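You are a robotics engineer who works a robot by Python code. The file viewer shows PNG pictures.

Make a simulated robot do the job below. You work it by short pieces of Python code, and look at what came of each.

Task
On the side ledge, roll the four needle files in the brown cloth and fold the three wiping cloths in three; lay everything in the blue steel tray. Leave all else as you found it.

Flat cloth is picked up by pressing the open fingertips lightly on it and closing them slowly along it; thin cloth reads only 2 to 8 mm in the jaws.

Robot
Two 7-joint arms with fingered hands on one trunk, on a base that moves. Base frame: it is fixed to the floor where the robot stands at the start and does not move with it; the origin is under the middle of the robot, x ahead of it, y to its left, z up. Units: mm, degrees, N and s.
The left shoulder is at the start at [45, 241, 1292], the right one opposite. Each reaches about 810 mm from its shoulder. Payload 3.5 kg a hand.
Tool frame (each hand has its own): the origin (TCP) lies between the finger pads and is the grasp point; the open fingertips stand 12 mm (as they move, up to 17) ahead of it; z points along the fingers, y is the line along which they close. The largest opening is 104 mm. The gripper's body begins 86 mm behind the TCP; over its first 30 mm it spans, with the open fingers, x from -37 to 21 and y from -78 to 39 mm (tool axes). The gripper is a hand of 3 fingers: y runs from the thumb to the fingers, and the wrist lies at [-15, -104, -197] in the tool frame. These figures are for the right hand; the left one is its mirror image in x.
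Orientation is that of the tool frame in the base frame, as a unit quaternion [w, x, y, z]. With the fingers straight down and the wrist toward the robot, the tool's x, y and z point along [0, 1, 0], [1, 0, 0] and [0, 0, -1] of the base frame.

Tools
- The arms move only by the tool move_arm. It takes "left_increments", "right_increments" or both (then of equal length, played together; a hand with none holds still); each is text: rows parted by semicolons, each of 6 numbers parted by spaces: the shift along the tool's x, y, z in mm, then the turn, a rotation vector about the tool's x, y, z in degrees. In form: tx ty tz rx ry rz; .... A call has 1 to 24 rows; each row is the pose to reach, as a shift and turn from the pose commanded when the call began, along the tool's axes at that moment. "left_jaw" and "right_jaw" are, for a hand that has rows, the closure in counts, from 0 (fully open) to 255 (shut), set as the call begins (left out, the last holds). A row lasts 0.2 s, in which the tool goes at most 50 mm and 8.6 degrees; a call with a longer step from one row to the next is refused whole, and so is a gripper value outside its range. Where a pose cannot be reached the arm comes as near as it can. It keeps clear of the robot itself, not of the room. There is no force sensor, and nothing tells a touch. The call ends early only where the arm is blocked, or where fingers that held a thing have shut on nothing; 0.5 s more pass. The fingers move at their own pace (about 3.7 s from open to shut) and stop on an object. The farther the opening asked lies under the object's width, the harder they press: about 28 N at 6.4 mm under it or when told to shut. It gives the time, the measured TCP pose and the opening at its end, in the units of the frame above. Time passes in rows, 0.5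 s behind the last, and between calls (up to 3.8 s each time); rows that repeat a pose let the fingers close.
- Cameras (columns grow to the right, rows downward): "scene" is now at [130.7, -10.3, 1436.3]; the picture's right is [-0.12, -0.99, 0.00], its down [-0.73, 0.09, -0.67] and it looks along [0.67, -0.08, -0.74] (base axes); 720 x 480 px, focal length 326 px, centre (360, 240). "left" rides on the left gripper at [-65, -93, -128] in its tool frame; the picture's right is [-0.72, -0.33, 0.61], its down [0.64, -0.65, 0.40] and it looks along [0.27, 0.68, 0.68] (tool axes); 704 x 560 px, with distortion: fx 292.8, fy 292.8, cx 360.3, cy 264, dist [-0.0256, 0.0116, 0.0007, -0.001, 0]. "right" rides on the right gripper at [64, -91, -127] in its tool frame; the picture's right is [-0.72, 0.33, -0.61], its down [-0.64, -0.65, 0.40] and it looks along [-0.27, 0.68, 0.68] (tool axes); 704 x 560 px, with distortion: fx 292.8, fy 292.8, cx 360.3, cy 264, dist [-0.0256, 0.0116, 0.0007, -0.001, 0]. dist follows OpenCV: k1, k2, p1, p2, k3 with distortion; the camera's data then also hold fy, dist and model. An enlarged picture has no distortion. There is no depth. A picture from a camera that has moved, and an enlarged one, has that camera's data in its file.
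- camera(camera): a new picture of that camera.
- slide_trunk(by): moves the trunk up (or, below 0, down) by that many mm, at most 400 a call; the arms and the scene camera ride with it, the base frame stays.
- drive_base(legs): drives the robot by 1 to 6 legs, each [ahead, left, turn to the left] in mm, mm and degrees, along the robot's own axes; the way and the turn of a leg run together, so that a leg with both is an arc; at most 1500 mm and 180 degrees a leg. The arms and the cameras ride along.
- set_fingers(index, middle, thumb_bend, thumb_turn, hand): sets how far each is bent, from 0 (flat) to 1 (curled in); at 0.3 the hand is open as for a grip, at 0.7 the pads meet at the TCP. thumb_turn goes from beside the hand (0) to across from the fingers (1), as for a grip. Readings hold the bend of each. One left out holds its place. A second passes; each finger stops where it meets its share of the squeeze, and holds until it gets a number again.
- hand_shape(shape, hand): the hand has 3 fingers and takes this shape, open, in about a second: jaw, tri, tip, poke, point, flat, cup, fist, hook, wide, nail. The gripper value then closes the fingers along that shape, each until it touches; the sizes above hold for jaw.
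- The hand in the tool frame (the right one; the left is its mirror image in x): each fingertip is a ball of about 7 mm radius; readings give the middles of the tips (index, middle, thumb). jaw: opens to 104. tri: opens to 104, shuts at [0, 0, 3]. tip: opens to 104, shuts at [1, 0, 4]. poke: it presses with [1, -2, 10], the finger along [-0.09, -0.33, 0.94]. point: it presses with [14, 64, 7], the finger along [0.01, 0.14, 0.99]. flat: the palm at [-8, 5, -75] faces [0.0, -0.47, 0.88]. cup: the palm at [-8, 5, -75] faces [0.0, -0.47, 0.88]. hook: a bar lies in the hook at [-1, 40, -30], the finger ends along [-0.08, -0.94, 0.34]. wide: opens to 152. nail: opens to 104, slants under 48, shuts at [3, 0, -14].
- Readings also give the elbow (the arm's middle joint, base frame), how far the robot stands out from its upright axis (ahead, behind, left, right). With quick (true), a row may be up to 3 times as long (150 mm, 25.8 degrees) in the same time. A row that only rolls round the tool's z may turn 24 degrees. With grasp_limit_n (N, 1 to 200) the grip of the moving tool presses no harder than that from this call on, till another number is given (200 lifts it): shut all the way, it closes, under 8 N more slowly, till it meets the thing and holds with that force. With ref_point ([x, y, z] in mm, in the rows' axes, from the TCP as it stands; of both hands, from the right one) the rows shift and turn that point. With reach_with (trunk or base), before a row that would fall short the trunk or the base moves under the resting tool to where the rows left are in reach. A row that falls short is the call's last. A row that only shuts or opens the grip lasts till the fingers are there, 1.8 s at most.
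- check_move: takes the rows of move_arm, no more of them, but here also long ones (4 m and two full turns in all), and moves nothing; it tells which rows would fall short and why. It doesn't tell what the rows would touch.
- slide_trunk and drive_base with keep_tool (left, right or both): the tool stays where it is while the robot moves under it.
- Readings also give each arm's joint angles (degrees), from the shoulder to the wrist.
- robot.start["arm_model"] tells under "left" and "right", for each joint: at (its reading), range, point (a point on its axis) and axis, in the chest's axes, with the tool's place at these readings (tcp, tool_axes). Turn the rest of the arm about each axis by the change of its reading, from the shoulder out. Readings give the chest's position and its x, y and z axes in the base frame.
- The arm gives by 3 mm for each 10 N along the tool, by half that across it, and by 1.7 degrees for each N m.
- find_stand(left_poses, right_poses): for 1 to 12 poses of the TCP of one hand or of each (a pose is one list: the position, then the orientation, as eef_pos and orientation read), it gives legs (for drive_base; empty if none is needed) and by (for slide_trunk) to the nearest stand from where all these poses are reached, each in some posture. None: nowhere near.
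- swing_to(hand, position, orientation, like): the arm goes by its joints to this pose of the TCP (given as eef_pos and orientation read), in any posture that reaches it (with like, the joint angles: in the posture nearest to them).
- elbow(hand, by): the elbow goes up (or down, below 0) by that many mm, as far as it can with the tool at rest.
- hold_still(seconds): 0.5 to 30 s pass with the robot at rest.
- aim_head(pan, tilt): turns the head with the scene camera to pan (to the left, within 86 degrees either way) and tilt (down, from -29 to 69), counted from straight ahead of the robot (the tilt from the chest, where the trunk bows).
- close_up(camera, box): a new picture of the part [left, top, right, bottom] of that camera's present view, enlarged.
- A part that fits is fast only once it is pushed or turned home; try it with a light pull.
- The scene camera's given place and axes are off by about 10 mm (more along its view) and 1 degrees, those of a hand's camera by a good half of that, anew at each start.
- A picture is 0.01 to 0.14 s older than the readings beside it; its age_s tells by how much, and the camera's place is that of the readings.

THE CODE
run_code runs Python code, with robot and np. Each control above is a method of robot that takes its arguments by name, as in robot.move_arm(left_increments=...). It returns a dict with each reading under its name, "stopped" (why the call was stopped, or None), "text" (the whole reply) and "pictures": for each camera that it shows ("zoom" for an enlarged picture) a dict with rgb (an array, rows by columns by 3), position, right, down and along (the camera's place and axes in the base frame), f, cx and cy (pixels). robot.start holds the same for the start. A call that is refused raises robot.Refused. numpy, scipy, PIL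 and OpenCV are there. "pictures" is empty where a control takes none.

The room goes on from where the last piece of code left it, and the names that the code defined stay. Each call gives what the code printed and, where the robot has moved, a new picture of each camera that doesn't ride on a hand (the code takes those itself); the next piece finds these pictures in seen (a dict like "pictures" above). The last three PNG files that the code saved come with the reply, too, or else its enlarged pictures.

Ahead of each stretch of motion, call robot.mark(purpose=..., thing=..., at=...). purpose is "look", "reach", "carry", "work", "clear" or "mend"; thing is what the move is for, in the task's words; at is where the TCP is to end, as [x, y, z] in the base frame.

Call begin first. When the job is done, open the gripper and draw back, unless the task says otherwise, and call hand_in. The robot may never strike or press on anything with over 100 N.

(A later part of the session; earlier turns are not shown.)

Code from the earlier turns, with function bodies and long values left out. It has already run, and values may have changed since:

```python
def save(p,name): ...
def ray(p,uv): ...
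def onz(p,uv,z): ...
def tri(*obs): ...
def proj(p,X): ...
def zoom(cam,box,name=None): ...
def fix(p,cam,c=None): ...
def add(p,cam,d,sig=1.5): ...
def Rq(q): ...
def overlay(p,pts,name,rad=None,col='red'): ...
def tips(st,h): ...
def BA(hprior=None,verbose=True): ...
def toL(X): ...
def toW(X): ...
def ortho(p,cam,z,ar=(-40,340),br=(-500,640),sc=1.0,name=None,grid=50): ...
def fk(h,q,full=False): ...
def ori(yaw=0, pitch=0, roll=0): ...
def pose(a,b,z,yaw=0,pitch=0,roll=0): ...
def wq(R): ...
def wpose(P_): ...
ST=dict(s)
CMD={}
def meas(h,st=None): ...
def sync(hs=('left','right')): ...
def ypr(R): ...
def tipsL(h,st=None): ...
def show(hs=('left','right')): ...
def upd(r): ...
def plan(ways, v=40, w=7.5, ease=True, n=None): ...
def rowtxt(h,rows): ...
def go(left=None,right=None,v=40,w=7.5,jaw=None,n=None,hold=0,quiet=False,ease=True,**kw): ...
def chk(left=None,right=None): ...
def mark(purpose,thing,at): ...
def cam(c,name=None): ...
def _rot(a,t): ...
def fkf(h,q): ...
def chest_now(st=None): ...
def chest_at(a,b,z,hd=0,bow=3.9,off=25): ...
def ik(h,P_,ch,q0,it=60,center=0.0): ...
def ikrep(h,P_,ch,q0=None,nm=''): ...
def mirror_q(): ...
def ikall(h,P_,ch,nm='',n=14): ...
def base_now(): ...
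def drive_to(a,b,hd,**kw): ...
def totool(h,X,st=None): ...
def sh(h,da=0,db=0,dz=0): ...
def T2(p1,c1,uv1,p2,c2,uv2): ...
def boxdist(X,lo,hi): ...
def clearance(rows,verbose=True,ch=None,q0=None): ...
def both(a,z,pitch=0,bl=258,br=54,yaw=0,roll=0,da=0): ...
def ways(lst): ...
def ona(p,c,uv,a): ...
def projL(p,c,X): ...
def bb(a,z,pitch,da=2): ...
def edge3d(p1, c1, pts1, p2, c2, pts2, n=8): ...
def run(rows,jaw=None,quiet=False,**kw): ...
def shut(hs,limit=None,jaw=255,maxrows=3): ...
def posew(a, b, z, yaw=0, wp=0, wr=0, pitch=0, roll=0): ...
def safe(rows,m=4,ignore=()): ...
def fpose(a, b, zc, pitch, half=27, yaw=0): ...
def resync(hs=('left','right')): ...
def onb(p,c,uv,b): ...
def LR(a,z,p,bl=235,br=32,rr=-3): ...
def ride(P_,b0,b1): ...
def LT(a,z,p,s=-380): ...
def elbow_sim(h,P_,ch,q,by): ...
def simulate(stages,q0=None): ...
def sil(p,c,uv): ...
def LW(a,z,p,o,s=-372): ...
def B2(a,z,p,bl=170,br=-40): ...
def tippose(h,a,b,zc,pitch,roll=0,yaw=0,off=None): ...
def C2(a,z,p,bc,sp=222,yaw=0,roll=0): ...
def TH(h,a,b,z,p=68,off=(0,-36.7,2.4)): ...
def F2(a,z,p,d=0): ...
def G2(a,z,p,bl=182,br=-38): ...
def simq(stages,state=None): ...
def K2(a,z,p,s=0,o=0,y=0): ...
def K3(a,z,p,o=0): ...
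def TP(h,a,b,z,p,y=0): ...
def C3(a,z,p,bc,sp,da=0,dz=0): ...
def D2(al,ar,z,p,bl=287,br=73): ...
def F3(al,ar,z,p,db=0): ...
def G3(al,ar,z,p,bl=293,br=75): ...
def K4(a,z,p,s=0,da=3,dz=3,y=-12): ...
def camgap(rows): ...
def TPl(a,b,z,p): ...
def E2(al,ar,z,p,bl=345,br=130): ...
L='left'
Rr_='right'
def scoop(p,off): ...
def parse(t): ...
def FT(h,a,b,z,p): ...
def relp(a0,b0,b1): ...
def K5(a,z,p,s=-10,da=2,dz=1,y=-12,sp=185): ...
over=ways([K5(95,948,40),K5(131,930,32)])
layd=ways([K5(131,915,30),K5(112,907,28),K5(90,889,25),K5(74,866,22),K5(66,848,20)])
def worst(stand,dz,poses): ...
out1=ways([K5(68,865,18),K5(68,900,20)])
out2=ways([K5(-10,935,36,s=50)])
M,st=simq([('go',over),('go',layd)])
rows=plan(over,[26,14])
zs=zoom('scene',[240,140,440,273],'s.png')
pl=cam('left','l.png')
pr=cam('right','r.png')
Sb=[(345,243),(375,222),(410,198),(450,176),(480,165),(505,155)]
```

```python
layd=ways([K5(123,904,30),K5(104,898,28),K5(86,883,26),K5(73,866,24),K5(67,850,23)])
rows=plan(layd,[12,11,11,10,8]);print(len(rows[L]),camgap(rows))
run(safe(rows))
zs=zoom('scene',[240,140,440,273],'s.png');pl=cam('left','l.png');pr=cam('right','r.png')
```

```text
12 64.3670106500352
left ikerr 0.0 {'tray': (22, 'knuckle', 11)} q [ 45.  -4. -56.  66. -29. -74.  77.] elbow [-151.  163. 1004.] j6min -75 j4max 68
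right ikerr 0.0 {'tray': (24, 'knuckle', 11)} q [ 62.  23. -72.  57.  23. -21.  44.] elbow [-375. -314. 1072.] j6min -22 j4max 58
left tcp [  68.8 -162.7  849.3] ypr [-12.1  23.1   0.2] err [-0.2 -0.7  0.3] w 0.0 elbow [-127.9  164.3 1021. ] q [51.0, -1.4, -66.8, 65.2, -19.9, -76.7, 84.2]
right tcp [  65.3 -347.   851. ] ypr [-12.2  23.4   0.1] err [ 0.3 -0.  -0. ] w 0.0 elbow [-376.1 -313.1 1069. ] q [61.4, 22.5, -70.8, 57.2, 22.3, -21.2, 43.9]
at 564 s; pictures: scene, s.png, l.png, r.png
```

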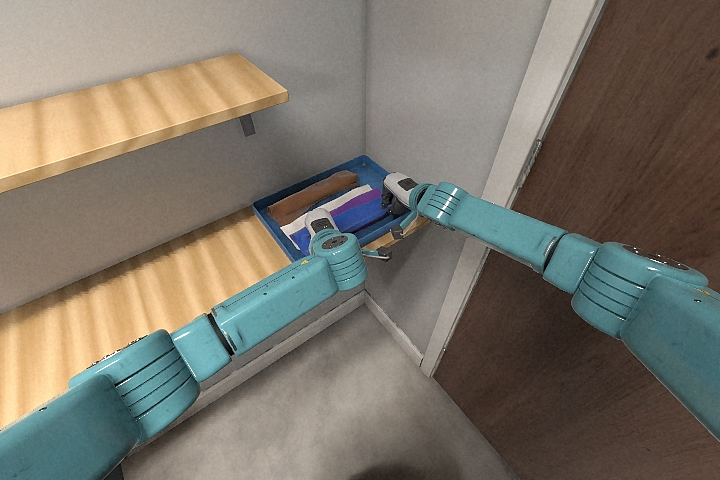

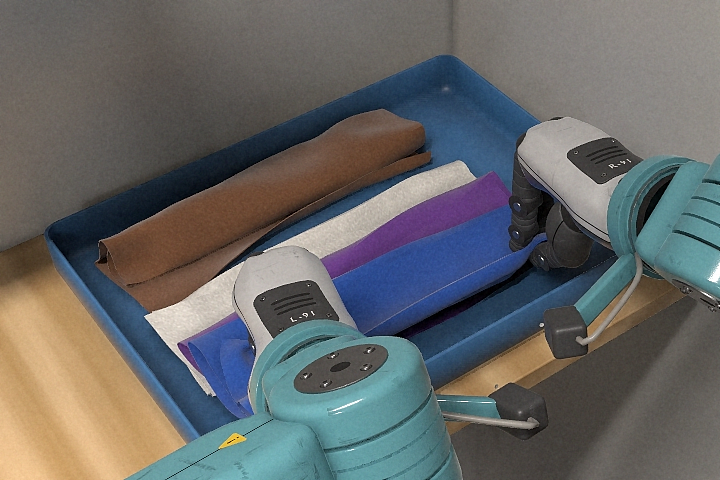

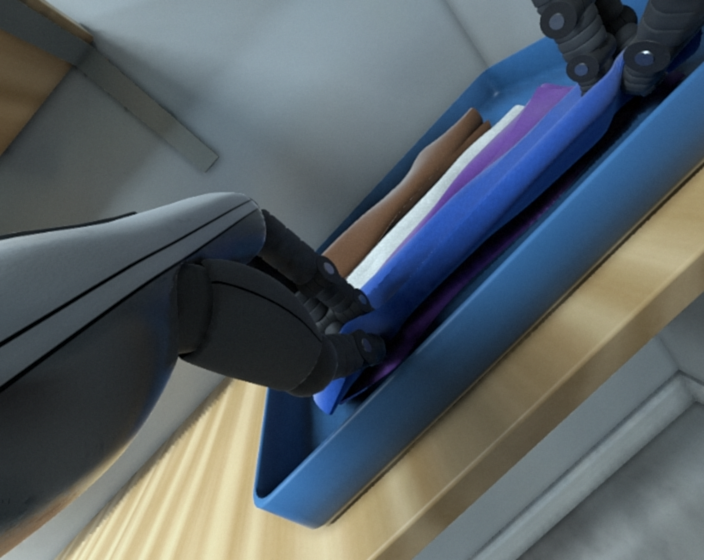

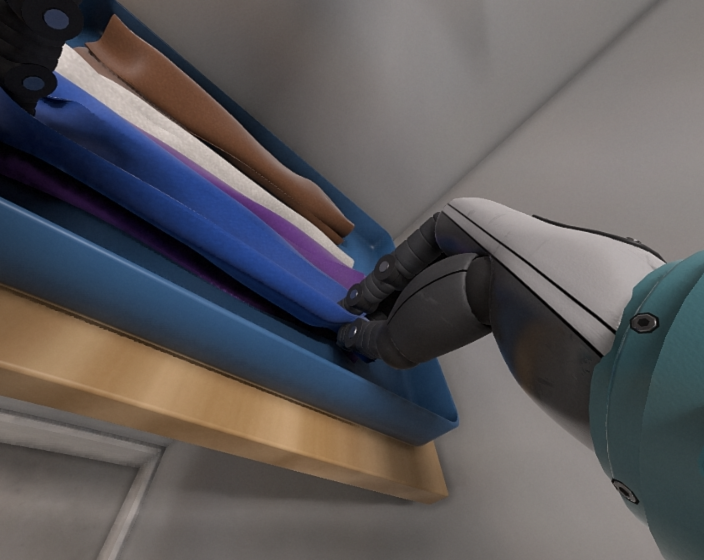

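```python
seq=[K5(a,z,p) for a,z,p in[(67,850,22),(67,850,21),(67,850.5,20),(67,851,19),(67,852.5,18),(67,854.5,17),(67,857,16),(67,859.5,15),(66.5,862,14),(66,865,14),(64,870,14),(60,877,15)]]
keep=dict(CMD);CMD[L],CMD[Rr_]=seq[-1]
back=ways([K5(50,895,18,s=-5),K5(5,915,30,s=35,y=-16),K5(-60,910,45,s=90,y=-22,da=22)])
r2=plan(back,[14,24,26]);CMD.update(keep)
rows={L:[x[0] for x in seq]+r2[L],Rr_:[x[1] for x in seq]+r2[Rr_]};print(len(rows[L]),camgap(rows))
o=clearance(rows)
ch=chest_now();q=np.array(ST['right_joint angles'])
for P_ in rows[Rr_][11:]:
    q,e,pts=ik('right',P_,ch,q,25);qq=q.copy()
    for k in range(30):
        if qq[2]<-76: break
        qq,_=elbow_sim('right',P_,ch,qq,6)
    print(P_[0].round(0),pts[3].round(0),ik('right',P_,ch,qq,25)[2][3].round(0))
```

```text
22 64.32978079953277
left ikerr 0.0 {'tray': (21, 'knuckle', 1)} q [ 40.  20. -85. 111. -47. -95.  88.] elbow [-121.  290.  984.] j6min -95 j4max 111
right ikerr 0.0 {'side': (39, 'elbow', 15), 'tray': (23, 'knuckle', 1)} q [ 28.  38. -61. 114. -43. -54.  84.] elbow [-532. -312.  998.] j6min -54 j4max 114
[  58. -347.  878.] [-365. -330. 1109.] [-365. -330. 1109.]
[  56. -346.  884.] [-371. -335. 1109.] [-371. -335. 1109.]
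[  49. -343.  895.] [-384. -343. 1107.] [-384. -343. 1107.]
[  38. -334.  904.] [-403. -349. 1095.] [-402. -352. 1101.]
[  22. -319.  912.] [-426. -351. 1078.] [-422. -357. 1092.]
[   5. -303.  916.] [-447. -349. 1060.] [-438. -362. 1088.]
[ -13. -290.  916.] [-466. -343. 1044.] [-455. -359. 1072.]
[ -31. -277.  916.] [-484. -336. 1029.] [-468. -359. 1064.]
[ -51. -265.  915.] [-503. -328. 1016.] [-485. -353. 1049.]
[ -72. -252.  912.] [-522. -318. 1004.] [-501. -345. 1036.]
[ -82. -247.  911.] [-531. -313.  999.] [-508. -342. 1030.]
at 564 s; pictures: none, as the robot has not moved
```

```python
mark('clear','blue wiping cloth',rows[Rr_][-1][0])
run(safe(rows),jaw={L:165,Rr_:165})
zs=zoom('scene',[245,145,445,280],'s.png');pl=cam('left','l.png');pr=cam('right','r.png')
```

```text
left ikerr 0.0 {'tray': (21, 'knuckle', 1)} q [ 40.  20. -85. 111. -47. -95.  88.] elbow [-121.  290.  984.] j6min -95 j4max 111
right ikerr 0.0 {'side': (39, 'elbow', 15), 'tray': (23, 'knuckle', 1)} q [ 28.  38. -61. 114. -43. -54.  84.] elbow [-532. -312.  998.] j6min -54 j4max 114
left tcp [-38.  -62.3 908.8] ypr [-22.2  44.9   0.2] err [ 0.  -0.3 -0.2] w 37.0 elbow [-121.3  290.1  983. ] q [39.5, 20.4, -84.7, 111.0, -47.1, -94.5, 87.2]
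right tcp [ -81.8 -247.1  911.6] ypr [-21.7  44.7  -0.2] err [ 0.2 -0.1  0.6] w 37.8 elbow [-532.3 -312.3  997. ] q [28.1, 38.2, -60.4, 114.3, -42.0, -53.8, 83.0]
at 569 s; pictures: scene, s.png, l.png, r.png
```

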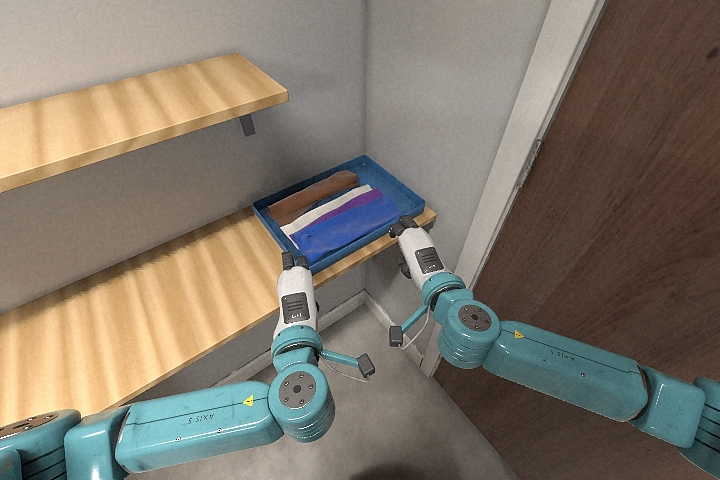

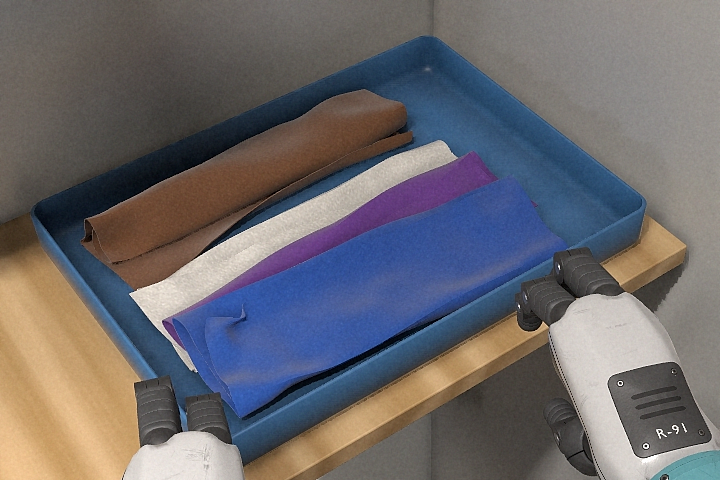

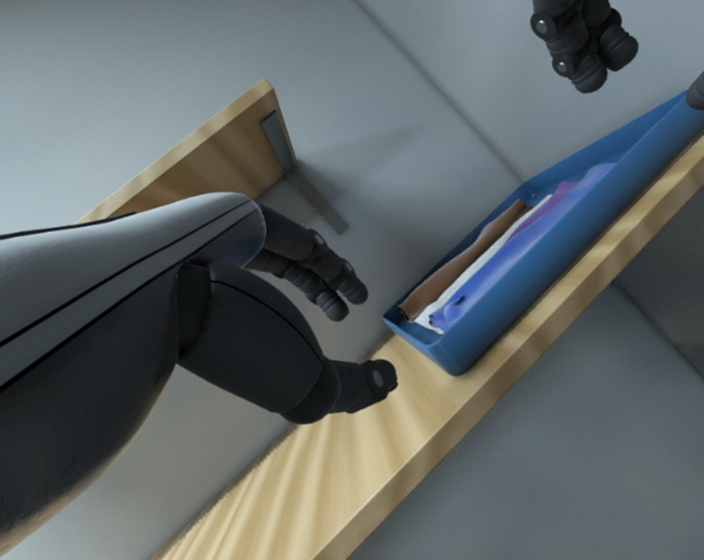

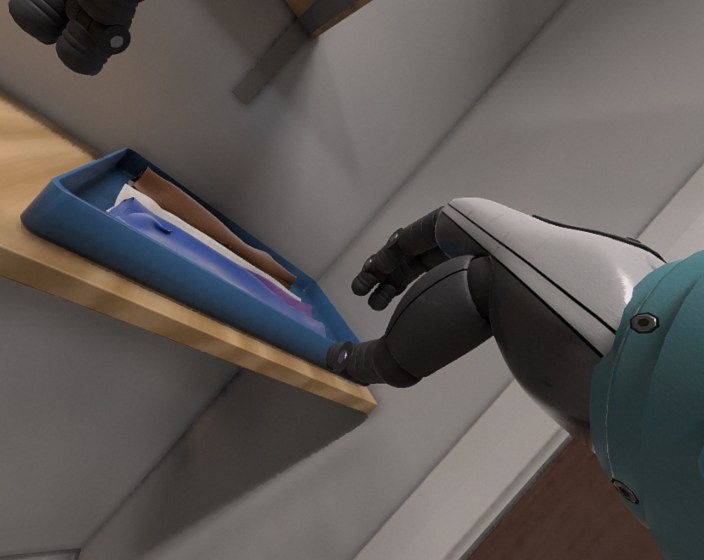

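```python
ortho(zs,'scene',836,(0,300),(-460,-60),2.2,'o.png',grid=50)
z1=zoom('scene',[258,190,338,268],'s.png');z2=zoom('scene',[330,160,410,232],'s2.png')
```

```text
at 569 s; pictures: o.png, s.png, s2.png
```

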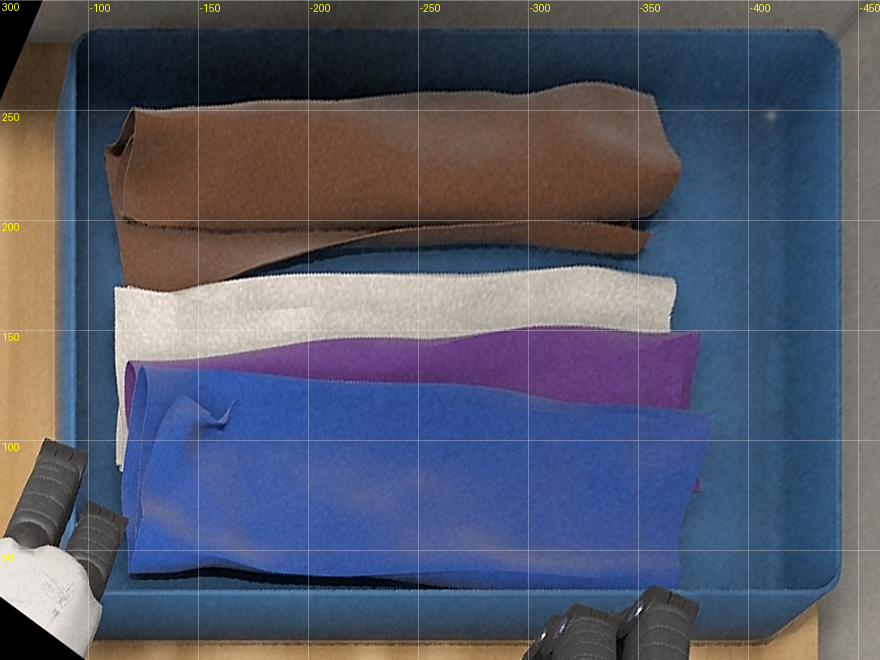

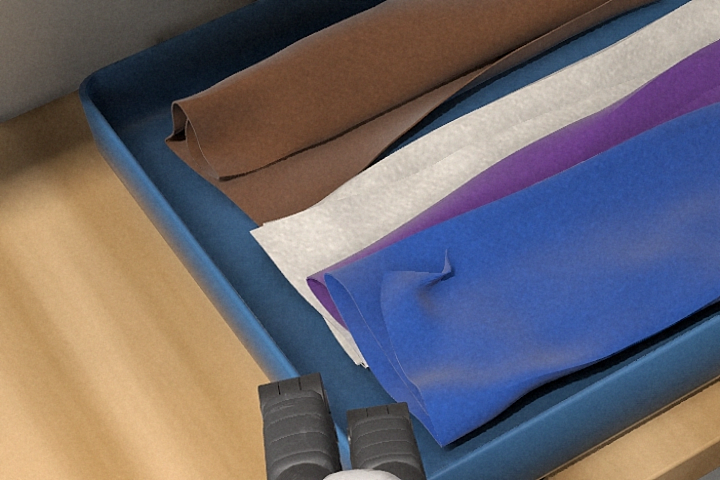

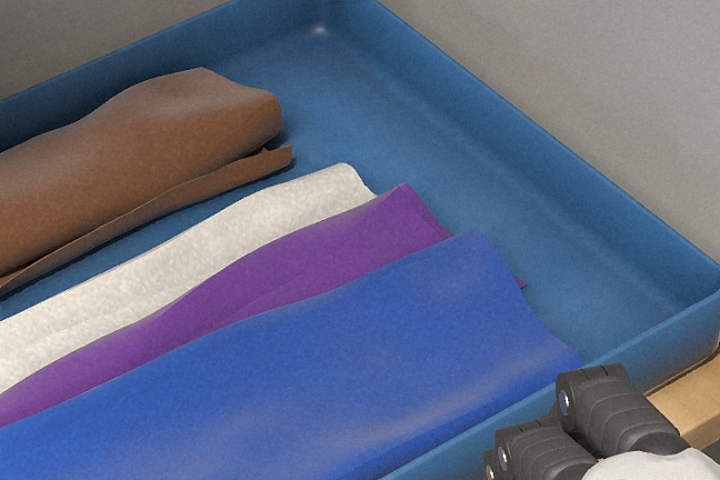

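```python
zl=zoom('left',[375,150,645,380],'l.png');zr=zoom('right',[15,140,365,380],'r.png');save(robot.start['pictures']['scene'],'start.png')
```

```text
at 569 s; pictures: l.png, r.png, start.png
```

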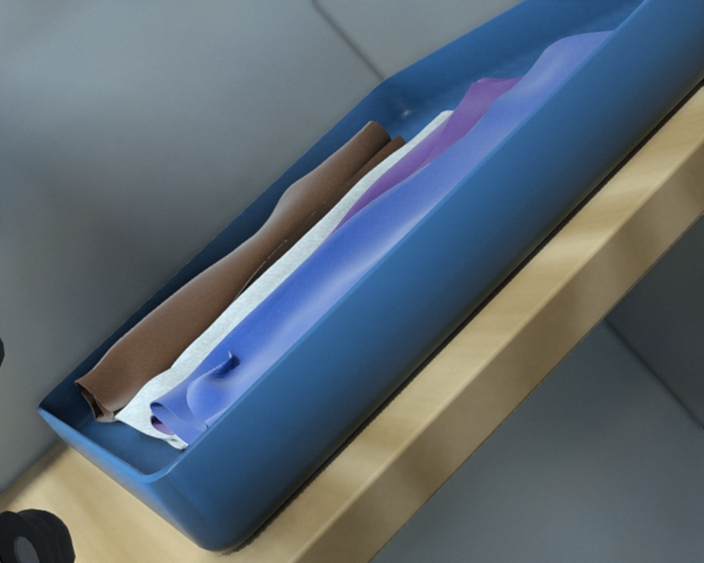

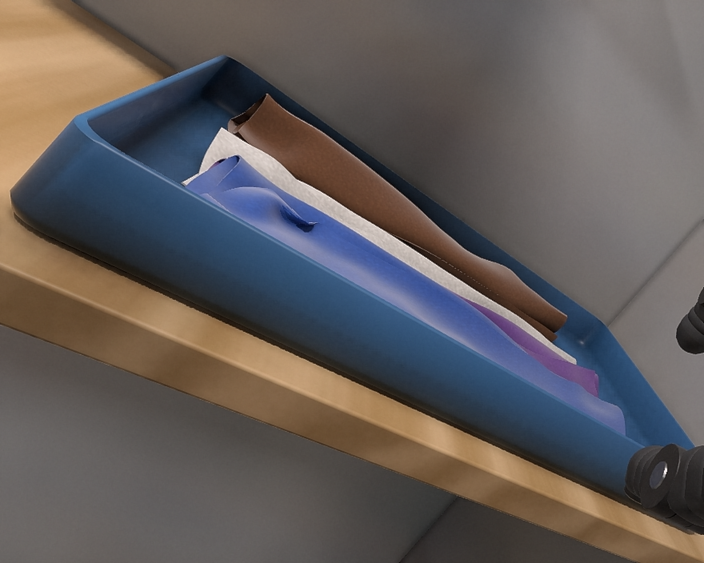

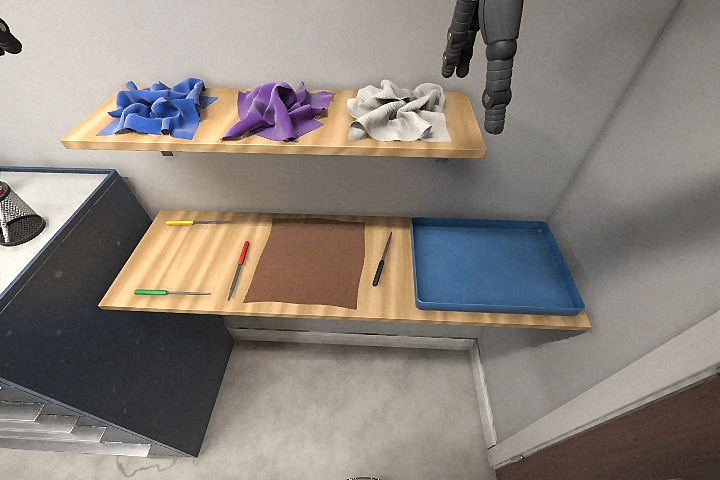

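```python
z1=zoom('scene',[260,192,310,236],'s.png');z2=zoom('scene',[322,160,372,200],'s2.png');zr=zoom('right',[110,155,190,225],'r.png')
```

```text
at 569 s; pictures: s.png, s2.png, r.png
```

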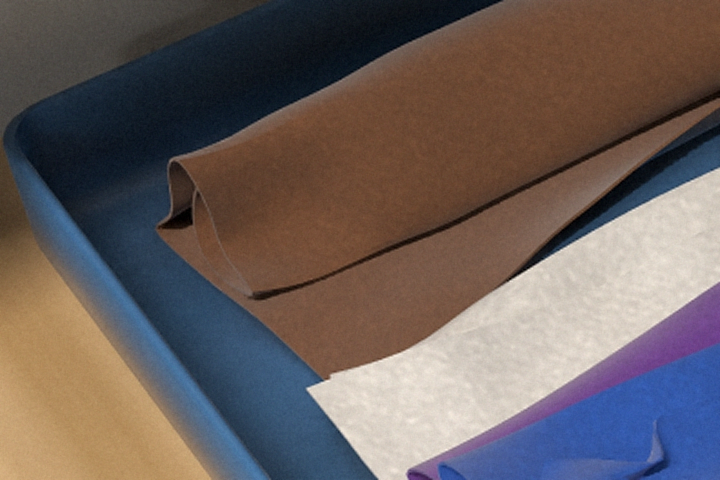

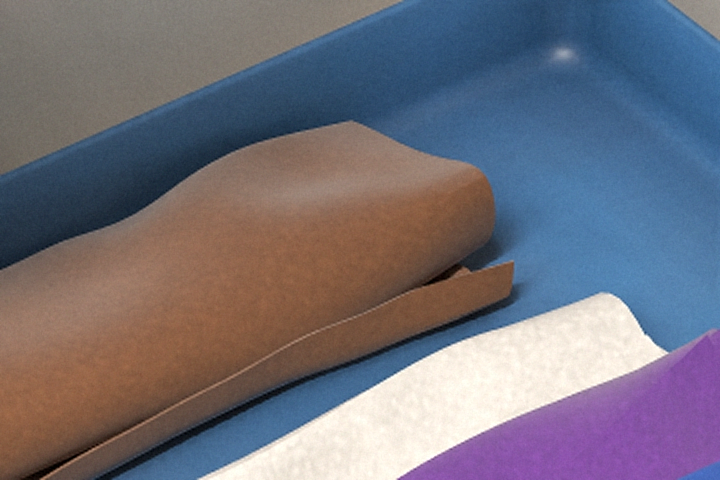

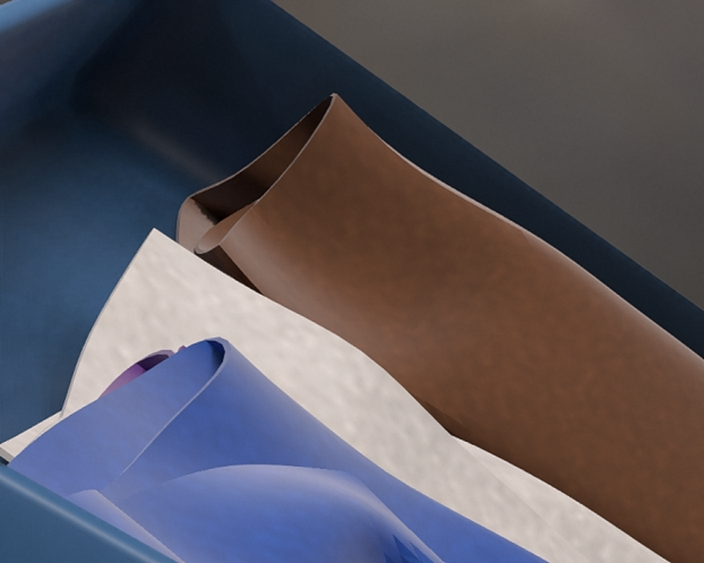

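Request:
hand_in()

```text
Handed in.
```

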